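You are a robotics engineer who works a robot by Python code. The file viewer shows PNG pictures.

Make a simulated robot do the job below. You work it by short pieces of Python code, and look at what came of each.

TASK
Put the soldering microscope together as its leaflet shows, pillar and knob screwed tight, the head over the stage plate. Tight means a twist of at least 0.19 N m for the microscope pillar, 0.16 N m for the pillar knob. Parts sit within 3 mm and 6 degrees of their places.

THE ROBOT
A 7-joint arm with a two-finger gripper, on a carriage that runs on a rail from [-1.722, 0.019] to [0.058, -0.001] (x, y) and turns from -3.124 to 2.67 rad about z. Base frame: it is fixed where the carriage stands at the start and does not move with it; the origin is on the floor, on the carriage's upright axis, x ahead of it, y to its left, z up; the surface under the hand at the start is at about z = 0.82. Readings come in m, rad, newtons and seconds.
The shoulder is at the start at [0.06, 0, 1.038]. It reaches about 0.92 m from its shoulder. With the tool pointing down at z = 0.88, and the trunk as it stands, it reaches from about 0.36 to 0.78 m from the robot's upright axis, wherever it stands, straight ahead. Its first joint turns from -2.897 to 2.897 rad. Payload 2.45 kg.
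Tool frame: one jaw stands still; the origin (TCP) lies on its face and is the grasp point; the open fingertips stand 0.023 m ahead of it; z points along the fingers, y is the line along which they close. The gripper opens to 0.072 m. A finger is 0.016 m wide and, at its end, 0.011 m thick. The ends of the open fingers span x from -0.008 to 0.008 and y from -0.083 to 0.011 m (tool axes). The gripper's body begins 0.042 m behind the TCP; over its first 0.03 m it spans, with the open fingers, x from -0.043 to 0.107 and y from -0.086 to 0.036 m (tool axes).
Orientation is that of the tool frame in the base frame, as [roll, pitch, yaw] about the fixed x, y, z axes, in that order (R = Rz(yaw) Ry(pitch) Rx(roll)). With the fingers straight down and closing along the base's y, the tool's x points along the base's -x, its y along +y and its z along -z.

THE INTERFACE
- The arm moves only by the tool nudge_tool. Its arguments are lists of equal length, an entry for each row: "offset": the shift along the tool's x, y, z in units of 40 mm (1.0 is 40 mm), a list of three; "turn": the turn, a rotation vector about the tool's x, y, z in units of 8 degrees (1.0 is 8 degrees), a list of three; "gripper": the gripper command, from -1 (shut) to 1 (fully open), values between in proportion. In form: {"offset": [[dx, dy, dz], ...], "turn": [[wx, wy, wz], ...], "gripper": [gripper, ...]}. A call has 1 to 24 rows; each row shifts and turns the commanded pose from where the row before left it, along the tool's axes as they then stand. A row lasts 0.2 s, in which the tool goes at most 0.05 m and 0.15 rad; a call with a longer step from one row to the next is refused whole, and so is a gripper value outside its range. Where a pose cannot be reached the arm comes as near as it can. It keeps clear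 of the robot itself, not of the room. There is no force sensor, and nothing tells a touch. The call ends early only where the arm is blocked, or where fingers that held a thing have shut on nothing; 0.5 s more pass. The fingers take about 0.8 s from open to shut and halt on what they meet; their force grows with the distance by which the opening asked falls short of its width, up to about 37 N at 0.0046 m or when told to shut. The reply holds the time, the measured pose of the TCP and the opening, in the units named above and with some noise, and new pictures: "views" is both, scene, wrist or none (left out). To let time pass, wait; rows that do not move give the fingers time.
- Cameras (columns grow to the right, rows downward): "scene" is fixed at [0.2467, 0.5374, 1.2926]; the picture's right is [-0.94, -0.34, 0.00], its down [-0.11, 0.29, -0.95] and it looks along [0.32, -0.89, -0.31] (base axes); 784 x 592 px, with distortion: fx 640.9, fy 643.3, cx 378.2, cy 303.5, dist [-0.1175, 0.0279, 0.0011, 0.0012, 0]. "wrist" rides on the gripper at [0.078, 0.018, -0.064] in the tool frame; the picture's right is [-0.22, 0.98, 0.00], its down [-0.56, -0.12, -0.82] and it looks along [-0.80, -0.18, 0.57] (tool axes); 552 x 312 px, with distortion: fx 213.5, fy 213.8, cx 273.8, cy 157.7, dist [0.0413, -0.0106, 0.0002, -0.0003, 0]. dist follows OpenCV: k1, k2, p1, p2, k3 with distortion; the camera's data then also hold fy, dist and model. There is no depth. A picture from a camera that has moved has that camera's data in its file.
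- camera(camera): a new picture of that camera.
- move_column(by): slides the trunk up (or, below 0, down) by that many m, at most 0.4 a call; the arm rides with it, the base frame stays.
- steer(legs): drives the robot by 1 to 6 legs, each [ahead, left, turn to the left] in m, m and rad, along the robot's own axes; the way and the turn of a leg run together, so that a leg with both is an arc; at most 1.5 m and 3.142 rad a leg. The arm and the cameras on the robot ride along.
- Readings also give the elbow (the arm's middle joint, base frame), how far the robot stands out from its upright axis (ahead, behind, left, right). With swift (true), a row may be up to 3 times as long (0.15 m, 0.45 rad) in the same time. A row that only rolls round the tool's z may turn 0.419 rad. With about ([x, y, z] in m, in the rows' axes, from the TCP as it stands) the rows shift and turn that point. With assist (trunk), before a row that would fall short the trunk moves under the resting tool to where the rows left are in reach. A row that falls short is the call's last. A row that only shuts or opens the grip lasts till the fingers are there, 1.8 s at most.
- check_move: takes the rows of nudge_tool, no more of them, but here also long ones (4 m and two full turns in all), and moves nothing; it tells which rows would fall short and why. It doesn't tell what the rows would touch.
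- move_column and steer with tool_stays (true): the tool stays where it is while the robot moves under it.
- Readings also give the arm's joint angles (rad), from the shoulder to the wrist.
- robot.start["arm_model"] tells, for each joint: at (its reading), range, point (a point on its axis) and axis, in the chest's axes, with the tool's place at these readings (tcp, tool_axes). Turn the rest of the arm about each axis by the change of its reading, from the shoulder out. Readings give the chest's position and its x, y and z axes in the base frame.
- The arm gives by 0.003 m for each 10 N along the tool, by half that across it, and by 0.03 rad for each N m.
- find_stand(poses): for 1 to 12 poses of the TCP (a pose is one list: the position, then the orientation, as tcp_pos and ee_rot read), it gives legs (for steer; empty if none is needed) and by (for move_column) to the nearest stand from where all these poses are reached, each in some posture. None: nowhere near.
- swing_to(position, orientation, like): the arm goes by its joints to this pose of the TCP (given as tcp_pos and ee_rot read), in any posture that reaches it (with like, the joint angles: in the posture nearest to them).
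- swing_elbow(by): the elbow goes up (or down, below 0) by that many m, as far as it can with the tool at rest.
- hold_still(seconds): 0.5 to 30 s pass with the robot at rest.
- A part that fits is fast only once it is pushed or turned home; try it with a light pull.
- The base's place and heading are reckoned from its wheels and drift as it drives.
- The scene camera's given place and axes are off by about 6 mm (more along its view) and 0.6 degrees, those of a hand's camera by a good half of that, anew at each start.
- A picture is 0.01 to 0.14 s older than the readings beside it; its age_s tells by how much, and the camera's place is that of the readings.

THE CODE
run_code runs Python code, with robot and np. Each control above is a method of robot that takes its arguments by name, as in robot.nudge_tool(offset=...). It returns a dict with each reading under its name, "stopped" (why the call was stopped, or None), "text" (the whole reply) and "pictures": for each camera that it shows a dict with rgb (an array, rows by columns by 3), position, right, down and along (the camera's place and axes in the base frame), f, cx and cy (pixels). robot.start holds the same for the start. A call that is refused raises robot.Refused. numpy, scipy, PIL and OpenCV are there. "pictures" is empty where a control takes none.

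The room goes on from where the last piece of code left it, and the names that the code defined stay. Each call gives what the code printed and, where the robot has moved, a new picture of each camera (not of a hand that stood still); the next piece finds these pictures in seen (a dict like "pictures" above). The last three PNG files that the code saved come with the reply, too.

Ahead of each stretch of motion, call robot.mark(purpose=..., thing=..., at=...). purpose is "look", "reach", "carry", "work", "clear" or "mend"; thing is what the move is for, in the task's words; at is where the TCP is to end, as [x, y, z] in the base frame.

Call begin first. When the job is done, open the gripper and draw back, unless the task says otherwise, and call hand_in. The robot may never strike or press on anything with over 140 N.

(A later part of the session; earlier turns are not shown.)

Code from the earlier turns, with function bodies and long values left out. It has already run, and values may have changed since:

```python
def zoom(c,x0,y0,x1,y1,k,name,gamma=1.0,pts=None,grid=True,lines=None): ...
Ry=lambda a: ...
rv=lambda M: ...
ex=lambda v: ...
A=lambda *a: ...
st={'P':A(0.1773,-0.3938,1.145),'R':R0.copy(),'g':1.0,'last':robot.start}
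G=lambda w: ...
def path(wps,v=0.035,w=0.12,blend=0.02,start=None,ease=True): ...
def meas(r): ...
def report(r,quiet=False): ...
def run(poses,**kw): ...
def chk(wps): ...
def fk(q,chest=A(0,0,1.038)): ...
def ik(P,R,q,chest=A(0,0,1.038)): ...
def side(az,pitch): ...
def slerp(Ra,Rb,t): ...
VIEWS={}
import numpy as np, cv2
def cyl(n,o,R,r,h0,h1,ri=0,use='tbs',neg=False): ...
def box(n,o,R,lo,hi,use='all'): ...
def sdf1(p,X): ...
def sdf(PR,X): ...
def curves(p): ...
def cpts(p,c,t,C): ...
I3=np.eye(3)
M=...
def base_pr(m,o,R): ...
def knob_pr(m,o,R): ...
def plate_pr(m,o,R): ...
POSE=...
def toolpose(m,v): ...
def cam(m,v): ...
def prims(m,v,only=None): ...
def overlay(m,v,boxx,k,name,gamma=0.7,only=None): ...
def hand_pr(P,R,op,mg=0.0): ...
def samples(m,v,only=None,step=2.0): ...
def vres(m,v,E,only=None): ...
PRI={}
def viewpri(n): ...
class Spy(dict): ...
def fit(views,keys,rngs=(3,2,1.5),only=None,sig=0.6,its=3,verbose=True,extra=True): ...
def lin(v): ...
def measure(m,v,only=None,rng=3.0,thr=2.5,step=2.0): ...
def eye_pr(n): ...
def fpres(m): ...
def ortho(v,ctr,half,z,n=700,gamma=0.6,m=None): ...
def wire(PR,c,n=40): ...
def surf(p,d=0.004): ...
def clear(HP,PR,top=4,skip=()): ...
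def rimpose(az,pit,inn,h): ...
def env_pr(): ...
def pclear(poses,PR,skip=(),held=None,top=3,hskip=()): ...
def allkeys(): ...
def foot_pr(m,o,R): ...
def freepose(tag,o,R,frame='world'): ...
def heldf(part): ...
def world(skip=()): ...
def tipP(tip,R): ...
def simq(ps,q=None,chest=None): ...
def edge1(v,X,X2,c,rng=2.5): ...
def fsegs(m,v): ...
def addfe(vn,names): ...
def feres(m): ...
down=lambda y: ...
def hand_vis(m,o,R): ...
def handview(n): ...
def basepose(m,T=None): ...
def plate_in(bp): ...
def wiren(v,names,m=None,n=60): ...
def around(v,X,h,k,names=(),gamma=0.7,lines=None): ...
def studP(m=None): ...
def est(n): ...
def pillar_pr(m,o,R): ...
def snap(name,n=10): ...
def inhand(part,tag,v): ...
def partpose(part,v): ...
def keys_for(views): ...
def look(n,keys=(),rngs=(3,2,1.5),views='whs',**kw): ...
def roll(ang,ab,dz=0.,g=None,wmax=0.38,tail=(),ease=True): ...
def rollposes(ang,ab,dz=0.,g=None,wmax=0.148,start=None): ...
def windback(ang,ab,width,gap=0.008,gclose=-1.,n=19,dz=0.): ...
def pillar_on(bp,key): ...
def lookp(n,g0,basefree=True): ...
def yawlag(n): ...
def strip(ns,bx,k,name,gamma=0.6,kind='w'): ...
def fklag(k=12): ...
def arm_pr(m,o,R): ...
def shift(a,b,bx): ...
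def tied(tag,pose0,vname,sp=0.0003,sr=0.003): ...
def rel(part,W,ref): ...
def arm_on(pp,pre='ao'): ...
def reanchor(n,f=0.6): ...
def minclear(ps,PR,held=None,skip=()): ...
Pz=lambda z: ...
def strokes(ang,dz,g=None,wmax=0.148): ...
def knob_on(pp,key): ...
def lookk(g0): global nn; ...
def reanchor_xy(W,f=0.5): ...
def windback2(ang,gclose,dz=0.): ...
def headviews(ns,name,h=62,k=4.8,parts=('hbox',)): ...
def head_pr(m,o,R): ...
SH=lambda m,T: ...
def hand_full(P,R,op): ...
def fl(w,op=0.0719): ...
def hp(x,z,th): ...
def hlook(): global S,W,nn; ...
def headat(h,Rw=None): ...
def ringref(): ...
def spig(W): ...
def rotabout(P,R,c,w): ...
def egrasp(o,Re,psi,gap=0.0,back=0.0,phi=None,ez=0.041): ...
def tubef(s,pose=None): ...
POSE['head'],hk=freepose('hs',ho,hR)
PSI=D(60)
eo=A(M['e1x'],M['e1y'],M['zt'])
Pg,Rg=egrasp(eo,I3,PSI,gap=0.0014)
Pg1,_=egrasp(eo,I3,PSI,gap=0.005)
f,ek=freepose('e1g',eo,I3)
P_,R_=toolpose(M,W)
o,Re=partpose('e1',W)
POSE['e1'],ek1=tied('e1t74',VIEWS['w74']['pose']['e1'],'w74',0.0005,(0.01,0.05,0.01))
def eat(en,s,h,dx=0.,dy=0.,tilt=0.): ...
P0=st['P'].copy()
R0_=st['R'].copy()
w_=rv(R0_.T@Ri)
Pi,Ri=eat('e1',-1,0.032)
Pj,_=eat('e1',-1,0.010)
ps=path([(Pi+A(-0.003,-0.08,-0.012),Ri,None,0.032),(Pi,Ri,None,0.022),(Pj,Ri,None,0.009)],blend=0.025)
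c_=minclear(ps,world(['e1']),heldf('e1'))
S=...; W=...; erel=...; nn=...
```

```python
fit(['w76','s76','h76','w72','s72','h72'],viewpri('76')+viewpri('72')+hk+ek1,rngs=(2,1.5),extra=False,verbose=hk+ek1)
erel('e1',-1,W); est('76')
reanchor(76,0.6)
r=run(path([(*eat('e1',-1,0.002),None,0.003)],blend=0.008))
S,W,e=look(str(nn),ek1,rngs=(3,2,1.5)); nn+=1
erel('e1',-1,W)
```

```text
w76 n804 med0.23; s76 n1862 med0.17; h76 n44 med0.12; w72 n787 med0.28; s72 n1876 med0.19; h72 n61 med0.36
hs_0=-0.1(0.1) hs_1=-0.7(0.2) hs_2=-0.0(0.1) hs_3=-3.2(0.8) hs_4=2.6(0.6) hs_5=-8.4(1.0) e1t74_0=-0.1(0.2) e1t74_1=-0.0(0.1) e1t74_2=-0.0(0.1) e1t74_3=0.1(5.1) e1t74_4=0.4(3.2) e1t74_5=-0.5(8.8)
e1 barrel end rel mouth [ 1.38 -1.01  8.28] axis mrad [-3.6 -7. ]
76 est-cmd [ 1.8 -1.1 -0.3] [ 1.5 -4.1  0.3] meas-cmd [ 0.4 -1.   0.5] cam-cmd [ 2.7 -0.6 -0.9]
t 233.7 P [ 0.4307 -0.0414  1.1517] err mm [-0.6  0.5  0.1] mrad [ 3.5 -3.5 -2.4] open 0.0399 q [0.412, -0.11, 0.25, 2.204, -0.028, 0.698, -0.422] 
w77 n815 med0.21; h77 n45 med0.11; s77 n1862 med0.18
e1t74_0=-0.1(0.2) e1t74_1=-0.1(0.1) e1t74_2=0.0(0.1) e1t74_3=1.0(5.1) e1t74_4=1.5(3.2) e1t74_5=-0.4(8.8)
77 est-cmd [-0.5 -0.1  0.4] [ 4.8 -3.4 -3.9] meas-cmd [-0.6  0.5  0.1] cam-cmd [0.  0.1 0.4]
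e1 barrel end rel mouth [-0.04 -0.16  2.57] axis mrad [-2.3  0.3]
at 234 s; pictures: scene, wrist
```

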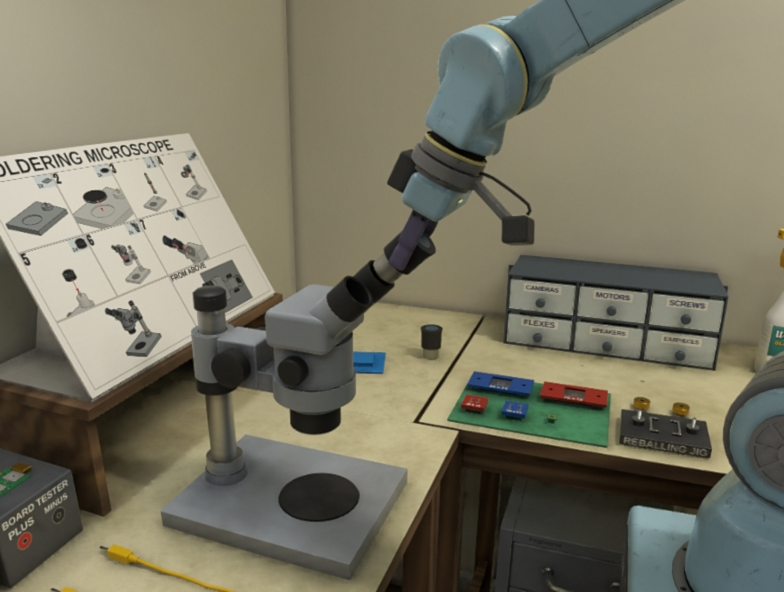

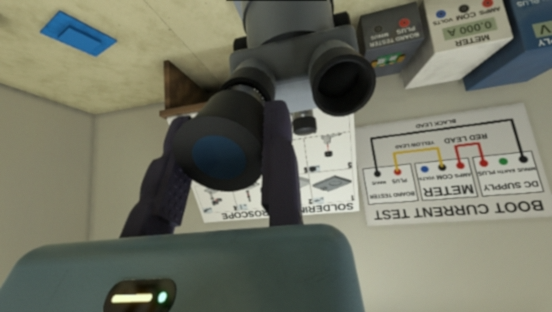

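```python
r=run(path([(*eat('e1',-1,-0.004),None,0.003)],blend=0.008))
def elook(en,s,sp=0.0003,sr=0.01):
    global nn,S,W,hk
    n=str(nn); prev='w%d'%(nn-1)
    POSE[en],k1=tied(en+'t'+n,POSE[en],prev,sp,sr)
    o,R=POSE['head'](M,(st['P'],st['R'])); POSE['head'],hk=freepose('hs'+n,o,R)
    for i,k in enumerate(hk): PRI[k]=(0,(0.0003,0.001,0.0002,0.003,0.003,0.01)[i])
    S,W,e=look(n,k1+hk+['aoyaw'],rngs=(3,2,1.5)); nn+=1
    erel(en,s,W); spig(W)
elook('e1',-1)
```

```text
t 234.6 P [ 0.4341 -0.0426  1.1479] err mm [-1.4 -0.6  0.5] mrad [ 3.  -2.4 -3. ] open 0.0399 q [0.41, -0.094, 0.255, 2.203, -0.031, 0.684, -0.408] 
w78 n799 med0.18; h78 n43 med0.09; s78 n1838 med0.18
e1t78_0=-0.0(0.2) e1t78_1=-0.0(0.1) e1t78_2=0.0(0.1) e1t78_3=-1.0(5.4) e1t78_4=2.6(3.4) e1t78_5=-0.8(8.0) hs78_0=-0.1(0.1) hs78_1=0.2(0.2) hs78_2=0.1(0.1) hs78_3=-0.2(1.0) hs78_4=0.2(0.8) hs78_5=-2.1(1.4) aoyaw=5.8(1.0)
78 est-cmd [-0.7  0.3  1.2] [ 4.3 -2.2 -5.6] meas-cmd [-1.4 -0.6  0.5] cam-cmd [-1.   1.9  1.3]
e1 barrel end rel mouth [ 0.24 -0.07 -2.91] axis mrad [ 0.3 -1.9]
spigot bottom rel ring top [  0.27   0.06 -25.98] shoulder [0.24 0.05 0.21] rot [  0.5  -1.1 -12.2]
at 235 s; pictures: scene, wrist
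```

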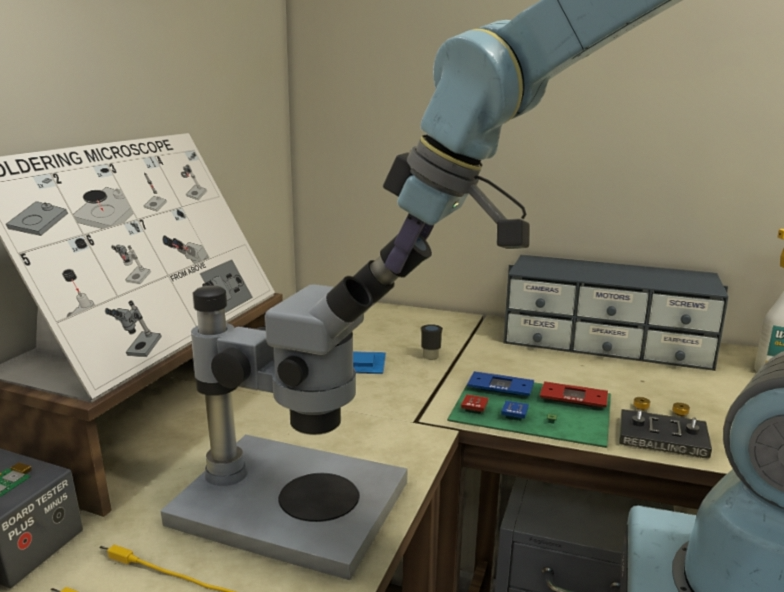

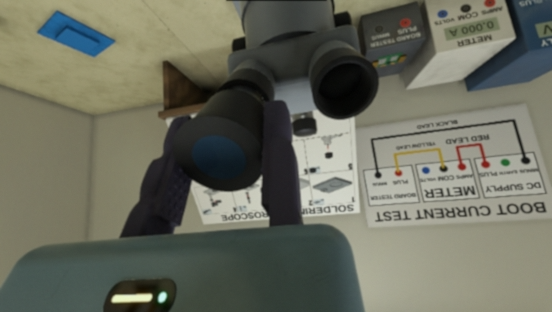

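```python
to,tR=tubef(-1,POSE['head'](M,(st['P'],st['R']))); ax_=tR[:,2]
r=run(path([(st['P']-ax_*0.007,None,None,0.004)],blend=0.006))
err=(np.array(st['last']['tcp_pos'])-st['P'])@ax_; print(err)
if err<0.0035:
    r=run(path([(st['P']-ax_*0.009,None,None,0.004)],blend=0.006))
elook('e1',-1)
```

```text
t 235.6 P [ 0.4401 -0.0414  1.1435] err mm [-0.4  0.7  1. ] mrad [ 3.  -2.4 -3. ] open 0.0399 q [0.408, -0.075, 0.26, 2.201, -0.035, 0.66, -0.391] 
0.001031179313313536
t 236.6 P [ 0.4462 -0.0414  1.1368] err mm [-0.8  0.8  0.6] mrad [ 3.  -2.4 -3. ] open 0.0399 q [0.407, -0.052, 0.265, 2.199, -0.038, 0.637, -0.374] 
w79 n821 med0.20; h79 n43 med0.12; s79 n1800 med0.18
e1t79_0=-0.0(0.2) e1t79_1=-0.0(0.1) e1t79_2=0.1(0.2) e1t79_3=0.2(5.8) e1t79_4=1.1(4.1) e1t79_5=0.1(8.1) hs79_0=-0.0(0.1) hs79_1=0.3(0.2) hs79_2=0.0(0.1) hs79_3=0.6(0.9) hs79_4=-0.6(0.8) hs79_5=-1.5(1.4) aoyaw=4.6(1.0)
79 est-cmd [-0.3  0.5  0.8] [ 4.6 -2.3 -5.2] meas-cmd [-0.8  0.8  0.6] cam-cmd [-0.3  0.8  1.4]
e1 barrel end rel mouth [  0.26  -0.22 -19.65] axis mrad [ 2.  -2.8]
spigot bottom rel ring top [  0.2    0.19 -25.93] shoulder [0.16 0.16 0.26] rot [  1.1  -1.8 -12.5]
at 237 s; pictures: scene, wrist
```

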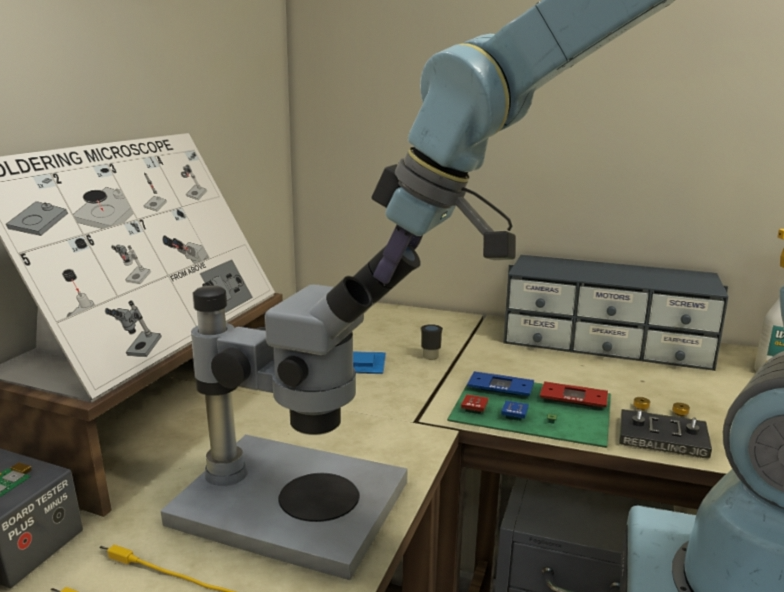

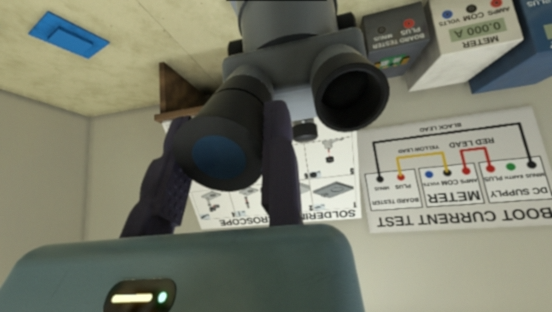

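```python
Pe=st['P']-ax_*0.002
robot.mark(purpose='work',thing='eyepiece',at=list(map(float,Pe)))
r=run(path([(Pe-ax_*0.003,None,None,0.003)],blend=0.006))
elook('e1',-1); overlay(M,S,(310,220,440,330),8,'a.png',0.5); zoom(S,310,220,440,330,8,'b.png',0.5); zoom(W,170,20,310,150,8,'c.png',0.5);
```

```text
t 237.3 P [ 0.4475 -0.0423  1.1354] err mm [-3.  -0.   2.7] mrad [ 1.1 -4.4 -3.9] open 0.0399 q [0.405, -0.045, 0.267, 2.199, -0.044, 0.627, -0.36] 
w80 n770 med0.20; h80 n42 med0.08; s80 n1794 med0.18
e1t80_0=-0.0(0.2) e1t80_1=0.0(0.1) e1t80_2=-0.0(0.2) e1t80_3=-0.5(6.0) e1t80_4=0.1(4.3) e1t80_5=-0.3(8.1) hs80_0=0.0(0.1) hs80_1=0.0(0.2) hs80_2=0.0(0.1) hs80_3=-1.0(1.0) hs80_4=0.1(0.8) hs80_5=-0.2(1.4) aoyaw=2.8(1.0)
80 est-cmd [-2.5  0.6  2.5] [ 3.3 -4.3 -6.4] meas-cmd [-3.  -0.   2.7] cam-cmd [-3.   0.8  2.5]
e1 barrel end rel mouth [  0.02  -0.37 -21.83] axis mrad [ 0.  -2.5]
spigot bottom rel ring top [  0.23   0.02 -25.93] shoulder [0.19 0.02 0.27] rot [  0.1  -1.7 -10.9]
at 237 s; pictures: scene, wrist, a.png, b.png, c.png
```

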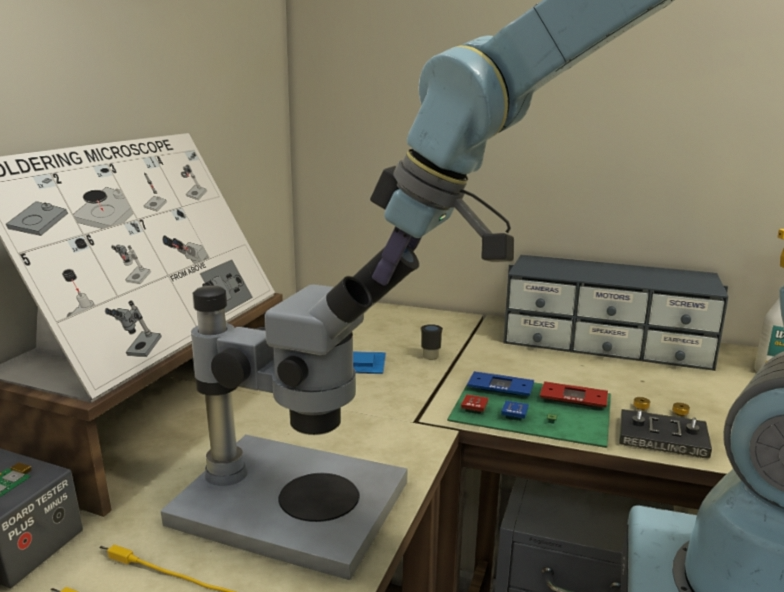

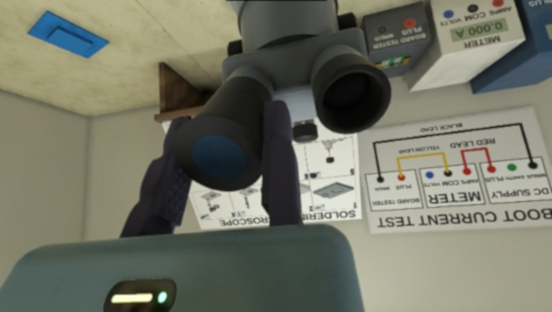

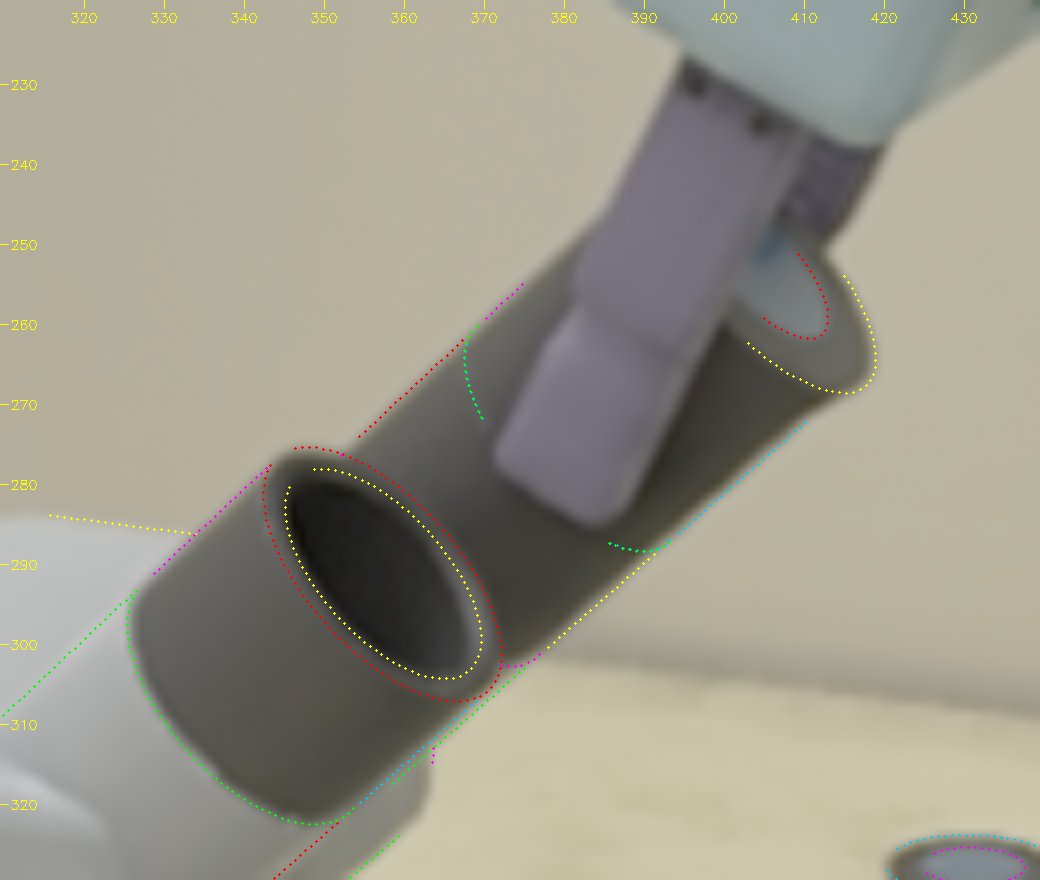

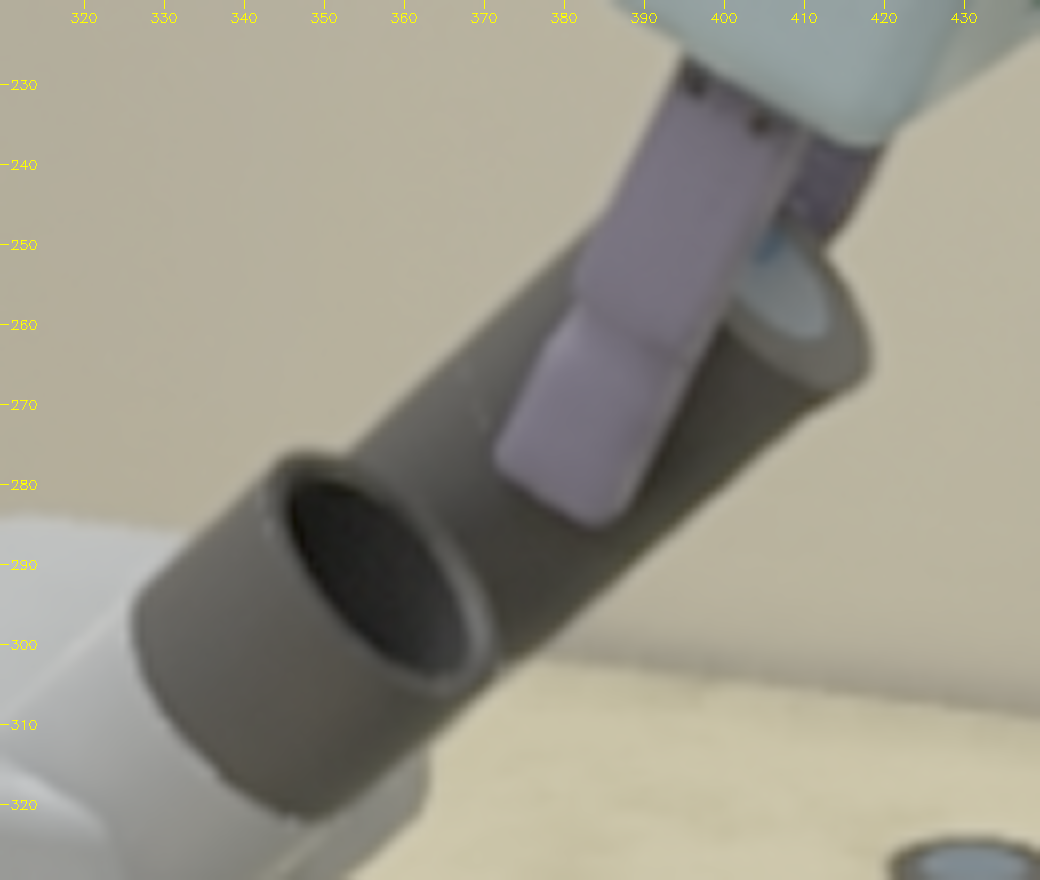

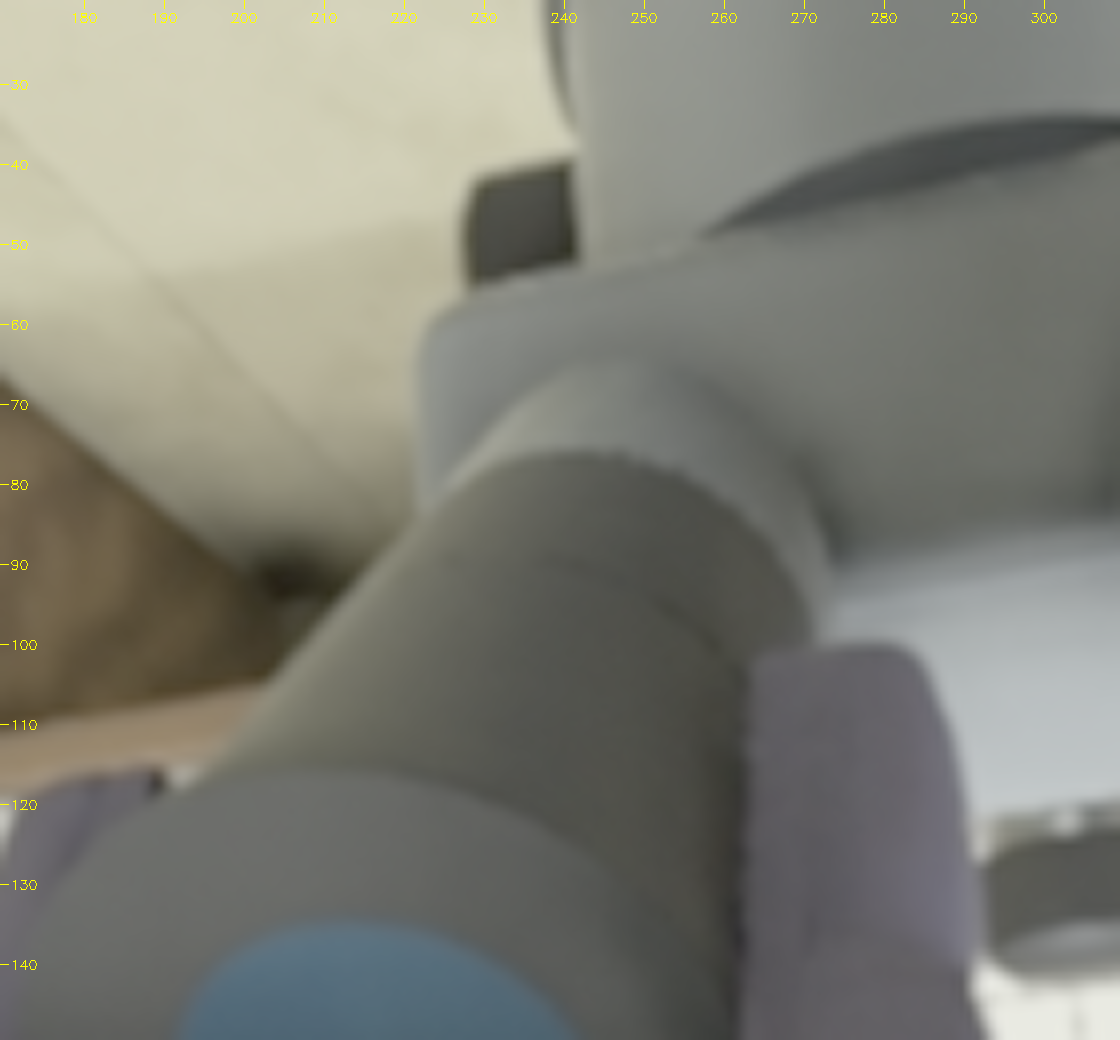

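```python
r=run(path([(Pe+ax_*0.002,None,None,0.003)],blend=0.006))
elook('e1',-1); zoom(W,170,20,310,150,8,'c.png',0.5);
```

```text
t 238.3 P [ 0.4468 -0.042   1.1375] err mm [-0.2  0.2  1.3] mrad [ 3.  -2.4 -3. ] open 0.0399 q [0.407, -0.052, 0.264, 2.199, -0.038, 0.635, -0.374] 
w81 n819 med0.22; h81 n42 med0.09; s81 n1795 med0.18
e1t81_0=-0.0(0.2) e1t81_1=-0.0(0.1) e1t81_2=0.0(0.2) e1t81_3=1.0(5.8) e1t81_4=-0.8(4.2) e1t81_5=0.1(8.1) hs81_0=0.0(0.1) hs81_1=-0.1(0.2) hs81_2=-0.0(0.1) hs81_3=1.2(1.0) hs81_4=-0.1(0.8) hs81_5=0.2(1.4) aoyaw=4.3(1.0)
81 est-cmd [-0.3  0.2  0.4] [ 4.5 -2.5 -4.6] meas-cmd [-0.2  0.2  1.3] cam-cmd [-1.7 -0.8  0.2]
e1 barrel end rel mouth [  0.07  -0.46 -19.9 ] axis mrad [ 1.1 -2.6]
spigot bottom rel ring top [  0.26   0.1  -25.94] shoulder [0.21 0.07 0.26] rot [  1.3  -1.7 -12.2]
at 238 s; pictures: scene, wrist, c.png
```

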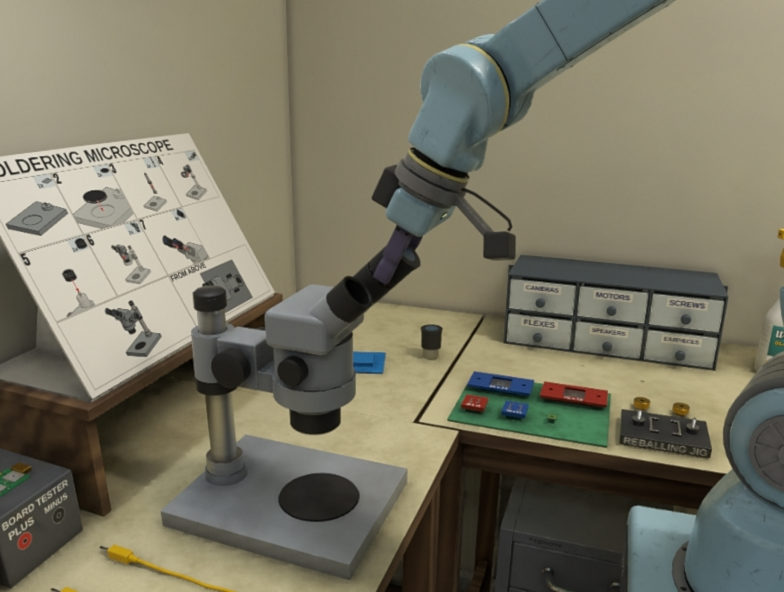

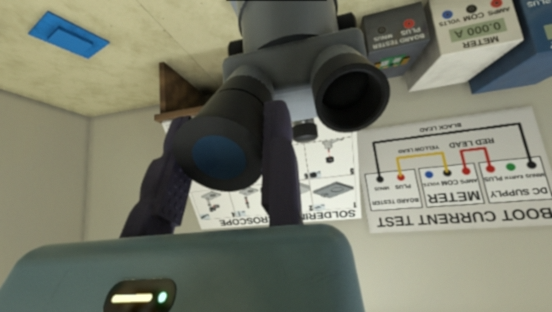

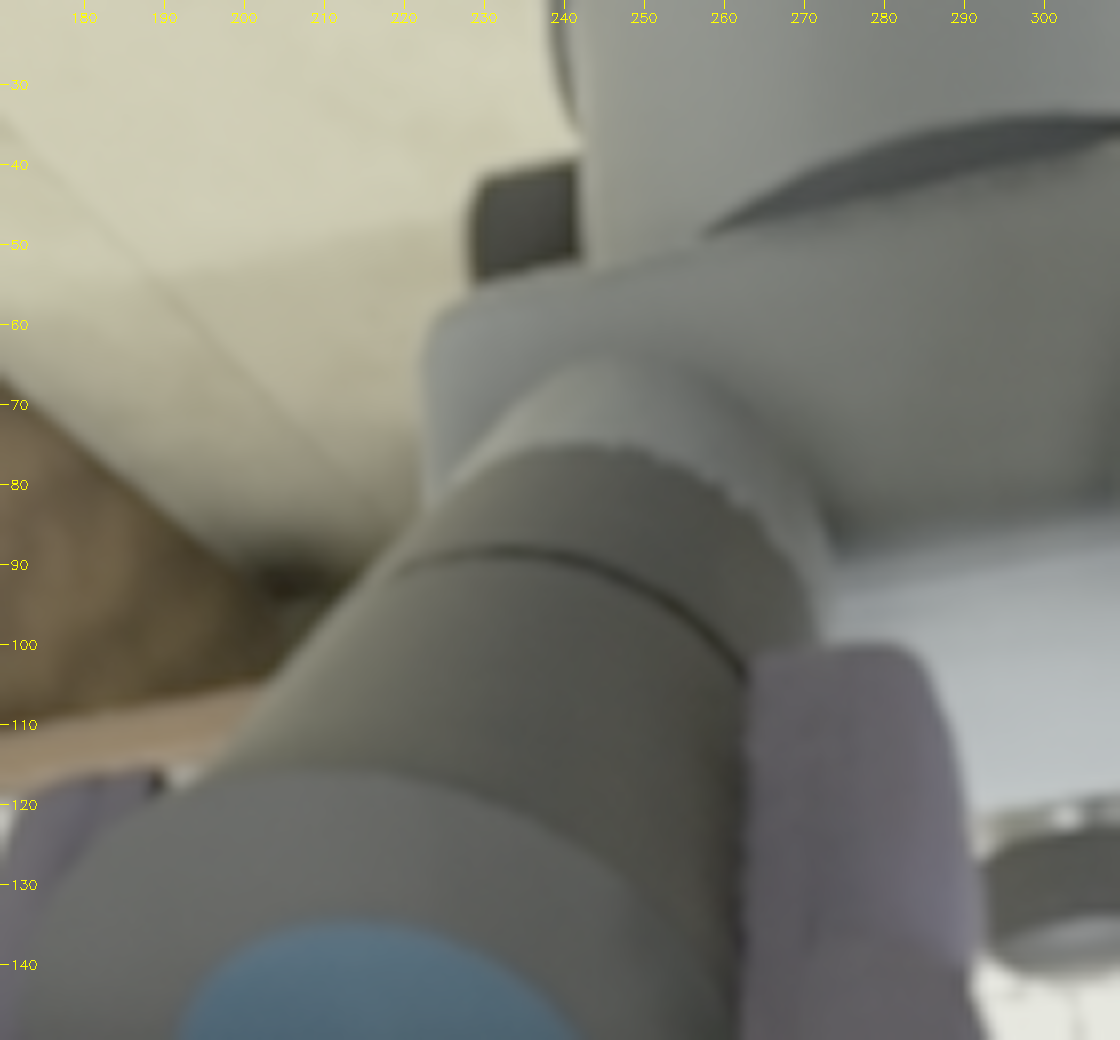

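```python
Rn=st['R'].copy()
ps1=path([(Pe-ax_*0.0012,None,None,0.002)],blend=0.006); ps1+=[ps1[-1]]
Po=Pe-ax_*0.0008
ps2=[(Po+Rn[:,1]*0.0003,Rn,G(0.046)),(Po+Rn[:,1]*0.002,Rn,G(0.051)),(Po+Rn[:,1]*0.004,Rn,G(0.054))]
eo2=A(M['e2x'],M['e2y'],M['zt']); Pg,Rg=egrasp(eo2,I3,PSI,gap=0.010); Ppre=Pg+A(0,0,0.05)
Pb=Po+Rn[:,1]*0.006-Rn[:,2]*0.062; w_=rv(Rn.T@Rg)
ps3=path([(Po+Rn[:,1]*0.006-Rn[:,2]*0.01,None,G(0.056),0.01),(Pb,None,G(0.06),0.02),(Pb+A(0.01,-0.11,-0.01),Rn@ex(0.15*w_),None),(Ppre+A(-0.005,0.02,0.05),Rg,None),(Ppre,Rg,None,0.02)],start=ps2[-1],blend=0.025)
# eyepiece 1 now rides with the head
def onhead(s,tag):
    ks=['%s_%d'%(tag,i) for i in range(5)]
    for i,k in enumerate(ks): M[k]=0.; PRI[k]=(0,(0.0004,0.0004,0.002,0.02,0.02)[i])
    def f(m,T):
        o,R=POSE['head'](m,T); to=o+R@A(m['tx'],s*m['ty'],m['tz']); tR=R@Ry(-m['ta'])
        return to+tR@A(m[ks[0]],m[ks[1]],-0.0218+m[ks[2]]),tR@ex(A(m[ks[3]],m[ks[4]],0))
    return f,ks
POSE['e1'],e1k=onhead(-1,'e1s')
print(len(ps3)); minclear(ps3,world(),None); pclear(ps3[:9],world(),top=2)
chk(ps3[:24]); print(np.round(simq(ps3)[-3:],2))
```

```text
24
24 rows; f1-e1 4@0, f1b-e1 4@0, f1-head 6@0, f2b-e1 10@0, f2-e1 10@0, f2-head 12@0, f1-e2 17@23, f2-e2 17@23
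[ 0.448 -0.038  1.136] f1b-e1 3.6, f1-e1 3.6
[ 0.444 -0.037  1.145] f1-e1 4.6, f1b-e1 4.6
[ 0.437 -0.036  1.16 ] f1-e1 5.1, f2-e1 11.3
[ 0.429 -0.036  1.177] f1-e1 11.2, f2-e1 14.1
[ 0.424 -0.048  1.187] f1-e1 19.5, f2-e1 27.3
[ 0.426 -0.077  1.186] f1-e1 17.9, f1b-e1 38.2
[ 0.429 -0.11   1.183] f1-e1 18.7, f1b-e1 33.7
[ 0.433 -0.143  1.177] f1b-e1 49.6, f1-e1 49.8
[ 0.438 -0.172  1.164] body-e1 70.5, f1-head 75.8
every row is in reach
[[ 0.72  0.97 -0.07  1.11 -0.66  1.17 -1.95  0.  ]
 [ 0.73  1.   -0.07  1.09 -0.65  1.16 -1.95  0.  ]
 [ 0.73  1.02 -0.07  1.08 -0.65  1.15 -1.95  0.  ]]
at 238 s; pictures: scene, wrist
```

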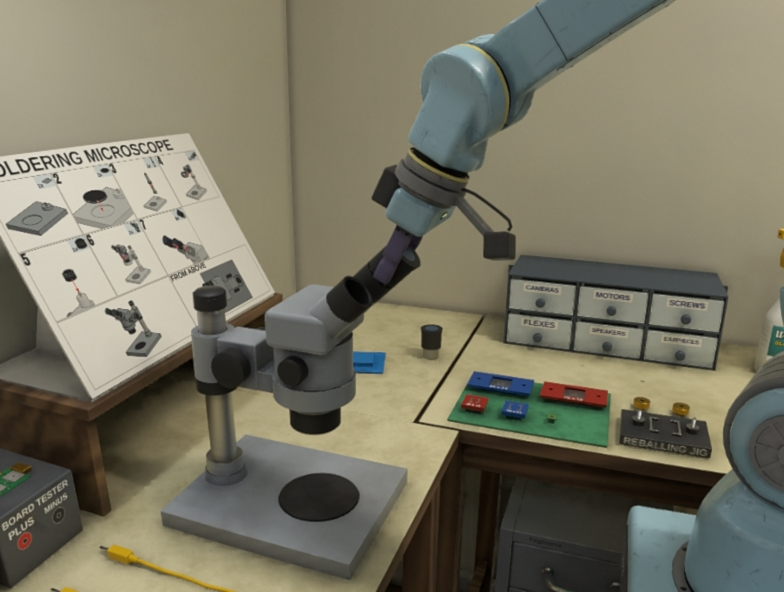

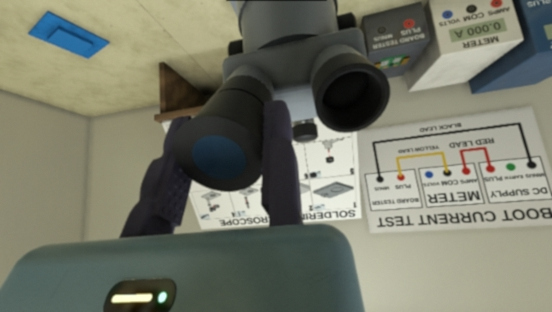

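```python
r=run(ps1)
robot.mark(purpose='clear',thing='eyepiece',at=list(map(float,Pb)))
Po=st['P'].copy()
ps=[(Po,Rn,G(0.056))]
ps+=path([(Po+Rn[:,1]*0.005,None,None,0.005),(Pb,None,G(0.06),0.02)],start=ps[-1],blend=0.012)
r=run(ps)
S,W,e=look(str(nn),e1k+hk,rngs=(3,2,1.5)); nn+=1
erel('e1',-1,W); spig(W); overlay(M,S,(310,220,440,330),8,'a.png',0.5);
```

```text
t 239.2 P [ 0.4495 -0.0423  1.1357] err mm [ 0.2 -0.   1.7] mrad [ 3.  -2.4 -3. ] open 0.0399 q [0.405, -0.045, 0.267, 2.199, -0.042, 0.628, -0.365] 
t 241.6 P [ 0.4227 -0.0355  1.19  ] err mm [ 0.5  0.1 -0.1] mrad [ 3.  -2.4 -3. ] open 0.0598 q [0.398, -0.169, 0.237, 2.136, -0.077, 0.848, -0.442] 
w82 n594 med0.20; h82 n47 med0.13; s82 n1829 med0.17
e1s_0=-0.2(0.2) e1s_1=0.2(0.3) e1s_2=0.1(0.2) e1s_3=8.8(4.7) e1s_4=-4.1(4.3) hs81_0=-0.0(0.1) hs81_1=-0.4(0.2) hs81_2=-0.0(0.1) hs81_3=-0.5(1.1) hs81_4=0.4(0.8) hs81_5=-1.5(1.6)
82 est-cmd [-0.4  0.7  0.2] [ 3.6 -3.5 -5.2] meas-cmd [ 0.5  0.1 -0.1] cam-cmd [-1.5  1.7 -0.6]
e1 barrel end rel mouth [ -0.17   0.19 -21.73] axis mrad [-4.1 -8.8]
spigot bottom rel ring top [  0.22  -0.21 -25.93] shoulder [ 0.19 -0.19  0.26] rot [ -0.5  -1.3 -13.9]
at 242 s; pictures: scene, wrist, a.png
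```

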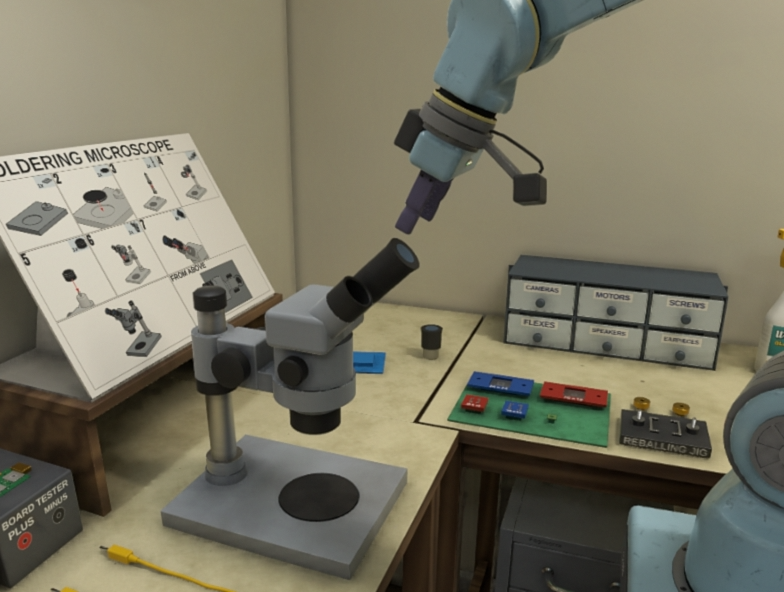

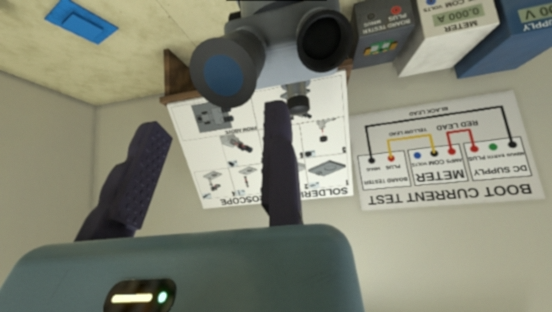

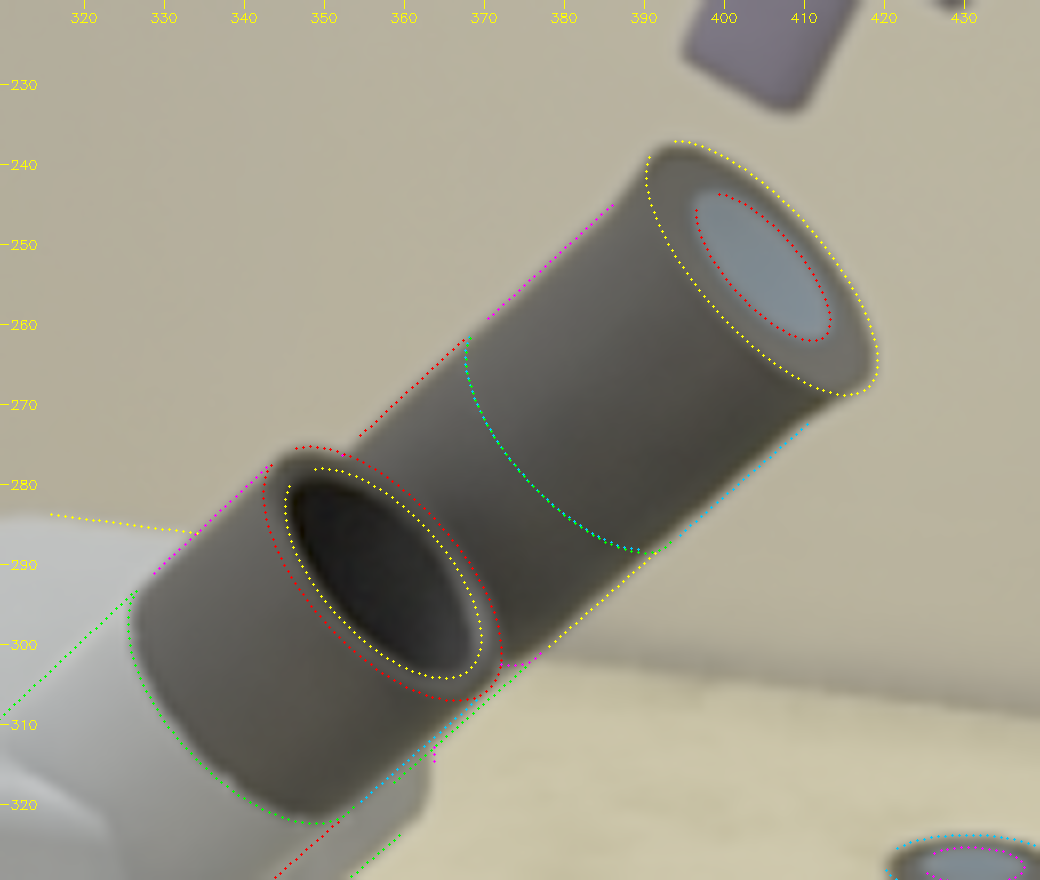

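```python
Pg,Rg=egrasp(eo2,I3,PSI,gap=0.010); Ppre=Pg+A(0,0,0.05)+Rg[:,0]*0.002
ps=path([(Pb+A(0.005,-0.11,-0.006),Rn@ex(0.15*w_),None),(Ppre+A(-0.005,0.02,0.05),Rg,None),(Ppre,Rg,None,0.02)],blend=0.025)
c_=minclear(ps,world(),None)
if c_>0.012:
    robot.mark(purpose='reach',thing='eyepiece',at=list(map(float,egrasp(eo2,I3,PSI)[0])))
    r=run(ps)
    S,W,e=look(str(nn),['e2x','e2y'],rngs=(4,3,2,1.5)); nn+=1
    overlay(M,W,(160,0,340,160),6,'b.png',0.6)
```

```text
20 rows; f1-e2 18@19, f2-e2 18@19, f1-e1 18@2, f2-e1 26@0, f1b-e1 38@2, f2b-e2 39@19, f1b-e2 39@19, f2b-e1 43@0
t 246.0 P [ 0.5078 -0.5143  0.9208] err mm [-0.7 -0.3  0.6] mrad [-3.8 -0.6 -5.7] open 0.0598 q [0.717, 1.014, -0.103, 1.086, -0.62, 1.148, -1.96] 
w83 n396 med0.08; h83 n29 med0.29; s83 n1824 med0.15
e2x=532.7(0.2) e2y=-529.5(0.2)
83 est-cmd [-1.6  0.5 -0.1] [-1.4 -0.5 -5.7] meas-cmd [-0.7 -0.3  0.6] cam-cmd [-2.1 -0.5 -0.4]
at 246 s; pictures: scene, wrist, b.png
```

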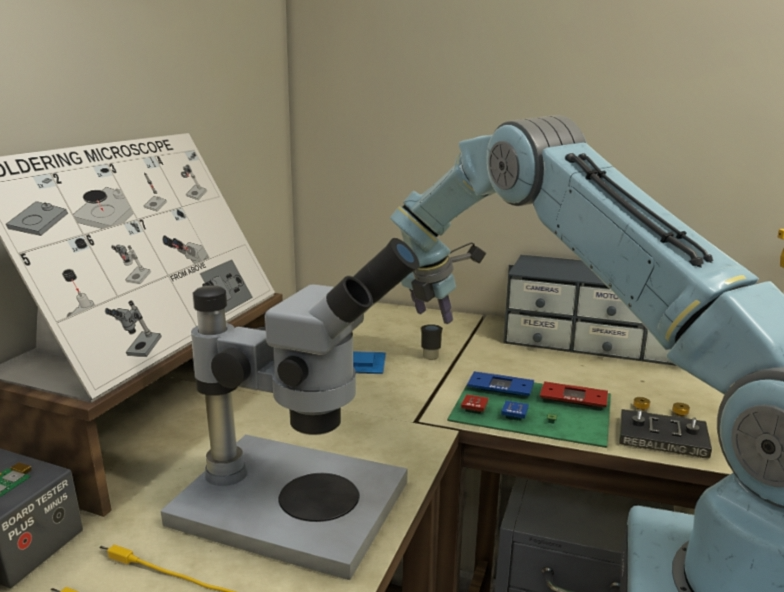

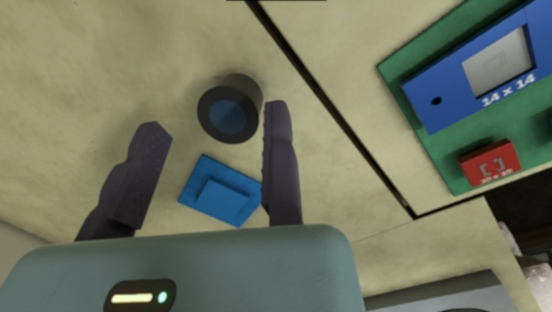

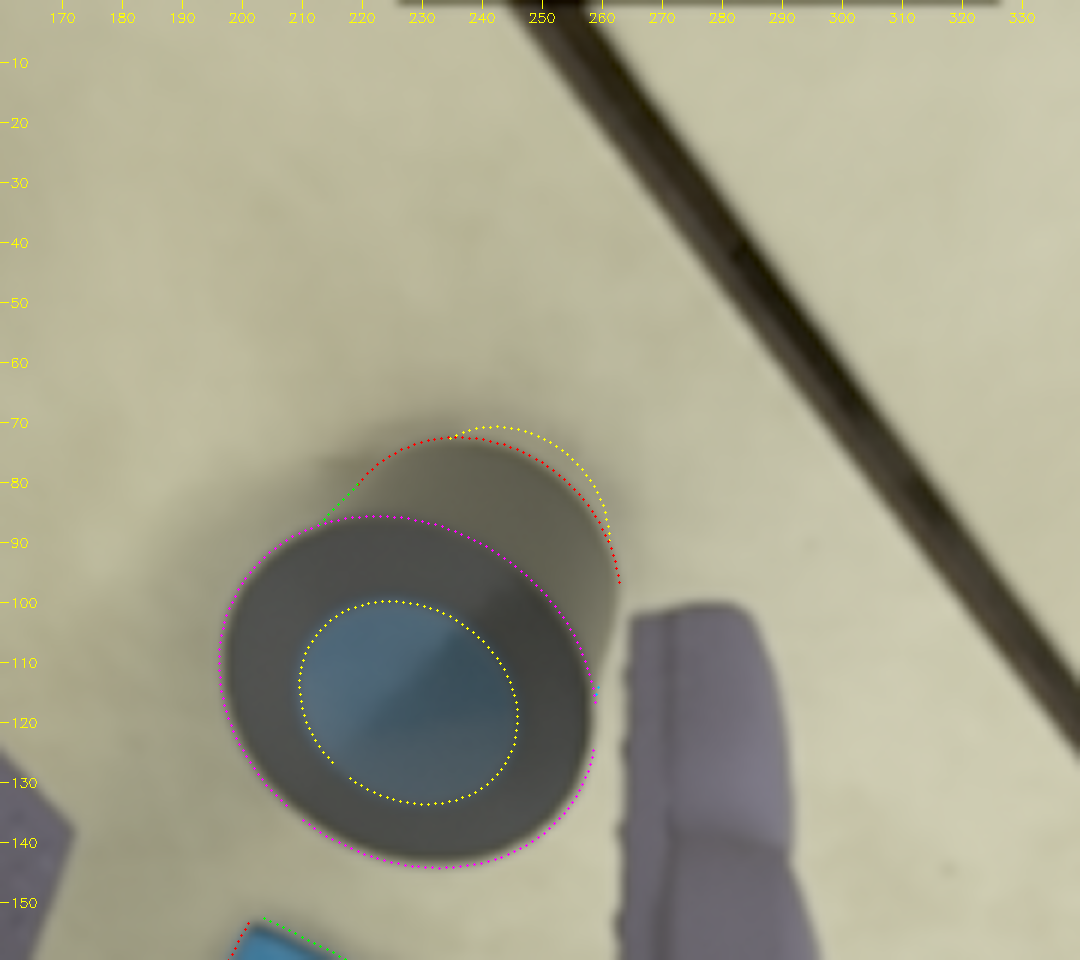

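```python
reanchor(83,0.5)
eo2=A(M['e2x'],M['e2y'],M['zt'])
Pg,Rg=egrasp(eo2,I3,PSI,gap=0.0017); Pg1,_=egrasp(eo2,I3,PSI,gap=0.005); Pg=Pg+Rg[:,0]*0.002; Pg1=Pg1+Rg[:,0]*0.002
ps=path([(Pg1+A(0,0,0.012),Rg,G(0.054),0.012),(Pg,Rg,G(0.047),0.006)],blend=0.012)
ps+=[(Pg,Rg,G(0.042)),(Pg,Rg,G(0.037)),(Pg,Rg,-1.)]
r=run(ps)
f,ek=freepose('e2g',eo2,I3); POSE['e2']=f
PRI[ek[2]]=(0,0.0003); PRI[ek[3]]=PRI[ek[4]]=(0,0.015); PRI[ek[5]]=(0,1e-4)
S,W,e=look(str(nn),ek,rngs=(4,3,2,1.5)); ng=nn; nn+=1
P_,R_=toolpose(M,W); o,Re=partpose('e2',W); print(R_.T@(o-P_),R_.T@Re[:,2])
POSE['e2'],ek2=tied('e2t',W['pose']['e2'],'w%d'%ng,0.0005,(0.01,0.03,0.01))
Pi,Ri=eat('e2',1,0.045); Pj,_=eat('e2',1,0.008); Pk,_=eat('e2',-1,0.068,dy=-0.05); Pl,_=eat('e2',1,0.066,dy=-0.012)
P0=st['P'].copy(); R0_=st['R'].copy(); w_=rv(R0_.T@Ri)
ps=path([(P0+A(0,0,0.015),None,None,0.012),(P0+A(-0.035,0.06,0.10),R0_@ex(0.25*w_),None,0.035),(Pk,Ri,None,0.04),(Pl,Ri,None,0.035),(Pi,Ri,None,0.02),(Pj,Ri,None,0.014)],blend=0.02)
minclear(ps,world(['e2']),heldf('e2')); pclear(ps[-12:],world(['e2']),held=heldf('e2'),top=2); chk(ps[:24])
overlay(M,W,(140,30,340,220),5,'b.png',0.6);
```

```text
t 248.7 P [ 0.515  -0.5186  0.8702] err mm [-0.4 -0.5 -0. ] mrad [-2.7  1.1  0.5] open 0.0393 q [0.719, 1.108, -0.098, 1.038, -0.611, 1.094, -1.923] 
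w84 n215 med0.15; h84 n32 med0.28; s84 n1787 med0.15
e2g_0=-0.6(0.3) e2g_1=0.7(0.5) e2g_2=-0.0(0.2) e2g_3=4.0(6.3) e2g_4=-1.0(5.8) e2g_5=0.0(0.1)
84 est-cmd [-0.4 -0.1  0.4] [-1.7 -0.9  0.3] meas-cmd [-0.4 -0.5 -0. ] cam-cmd [-0.5  0.7  0.5]
[-0.0168 -0.0201  0.0477] [ 0.3467 -0.0028 -0.938 ]
24 rows; e2barrel-table 3@0, e2barrel-head 8@23, f2-e1 13@23, e2barrel-table2 16@1, f2b-e1 19@23, e2barrel-e1 23@19, e2fl-e1 25@23, e2body-table 25@0
[ 0.41  -0.201  1.129] flange-e1 81.7, body-e1 88.2
[ 0.401 -0.168  1.149] body-e1 61.4, motor-e1 68.4
[ 0.392 -0.135  1.169] f1-e1 41.6, f1b-e1 49.8
[ 0.384 -0.102  1.189] e2barrel-e1 26.0, e2body-e1 44.3
[ 0.381 -0.069  1.197] e2barrel-e1 31.5, e2body-e1 53.0
[ 0.382 -0.034  1.197] e2barrel-e1 30.7, e2body-e1 52.3
[ 0.384 -0.001  1.195] e2barrel-e1 28.9, e2body-e1 50.3
[0.392 0.018 1.188] e2barrel-e1 23.0, e2body-e1 40.0
[0.403 0.023 1.177] e2body-e1 24.7, e2barrel-e1 28.4
[0.413 0.023 1.167] e2body-e1 25.0, e2barrel-head 25.4
[0.422 0.023 1.158] e2barrel-head 12.7, e2body-e1 24.8
[0.425 0.023 1.155] e2barrel-head 8.0, e2fl-e1 24.6
every row is in reach
at 249 s; pictures: scene, wrist, b.png
```

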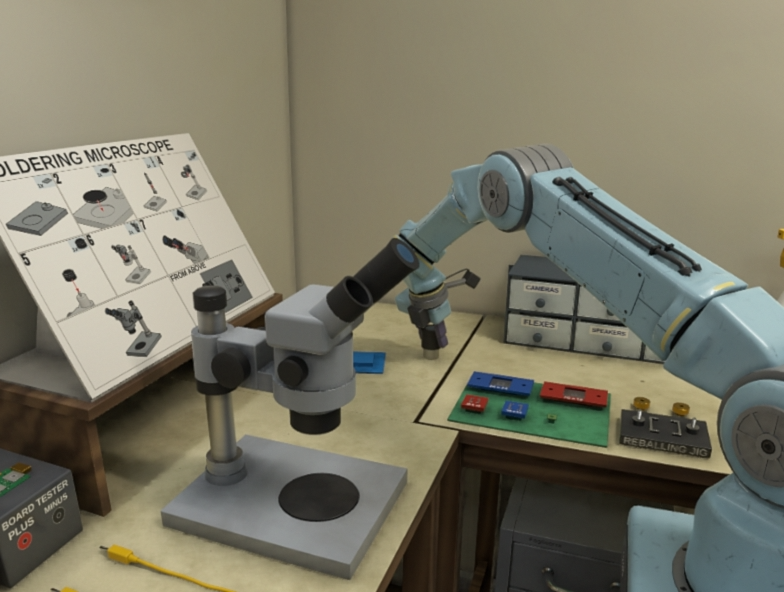

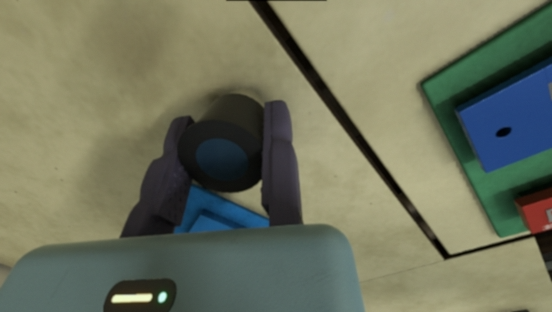

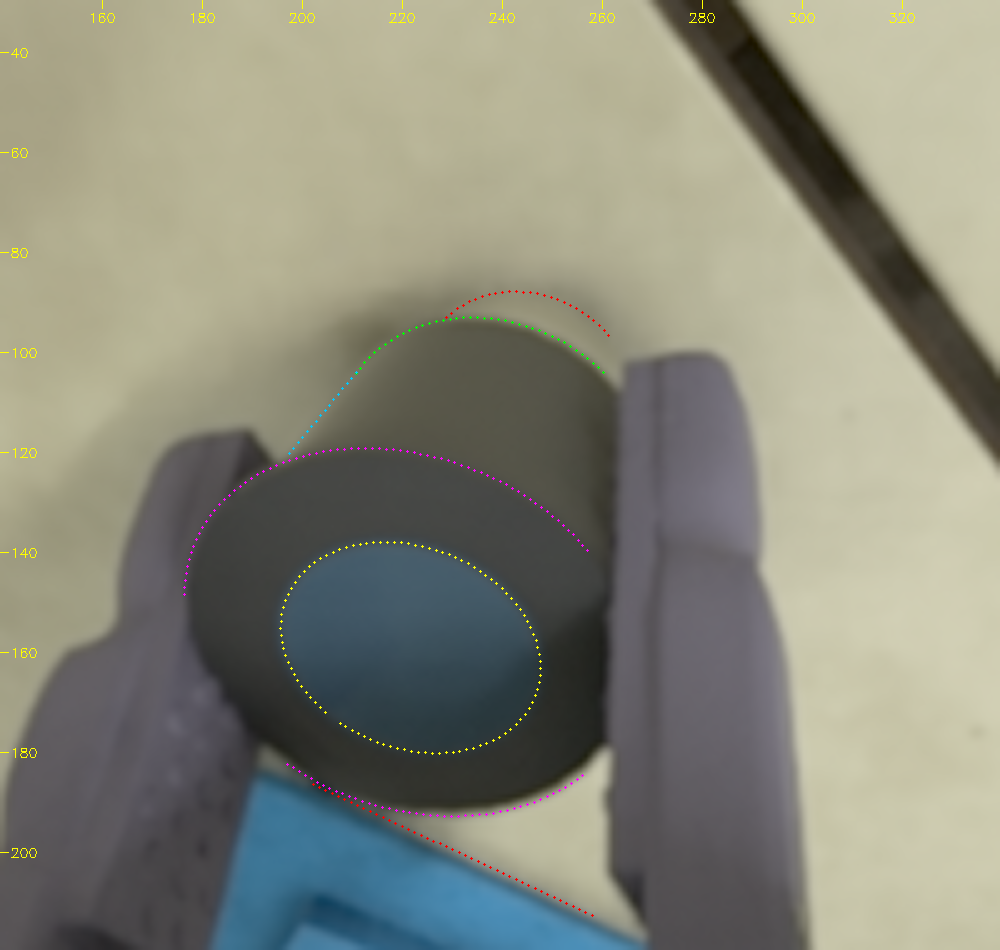

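```python
robot.mark(purpose='carry',thing='eyepiece',at=list(map(float,eat('e2',1,-0.0218)[0])))
r=run(ps)
S,W,e=look(str(nn),ek2+hk,rngs=(4,3,2,1.5)); nn+=1
erel('e2',1,W)
overlay(M,W,(100,0,400,220),4.5,'a.png',0.6); overlay(M,S,(310,190,460,330),8,'b.png',0.6);
```

```text
t 253.8 P [0.4262 0.0207 1.155 ] err mm [ 1.1 -2.3 -0.1] mrad [3.6 1.2 2.1] open 0.0393 q [0.576, -0.152, 0.585, 2.206, -0.075, 0.724, -0.222] 
w85 n779 med0.20; h85 n49 med0.13; s85 n1720 med0.19
e2t_0=-0.1(0.2) e2t_1=-0.0(0.2) e2t_2=0.1(0.2) e2t_3=3.7(5.7) e2t_4=0.0(3.3) e2t_5=0.8(8.9) hs81_0=0.1(0.1) hs81_1=-0.5(0.2) hs81_2=-0.1(0.1) hs81_3=1.2(1.0) hs81_4=-0.3(0.7) hs81_5=1.5(1.4)
85 est-cmd [ 0.8 -0.2  0.6] [4.9 0.2 2.9] meas-cmd [ 1.1 -2.3 -0.1] cam-cmd [ 1.1  0.4 -0.4]
e2 barrel end rel mouth [1.09 0.46 7.72] axis mrad [0.9 1.6]
at 254 s; pictures: scene, wrist, a.png, b.png
```

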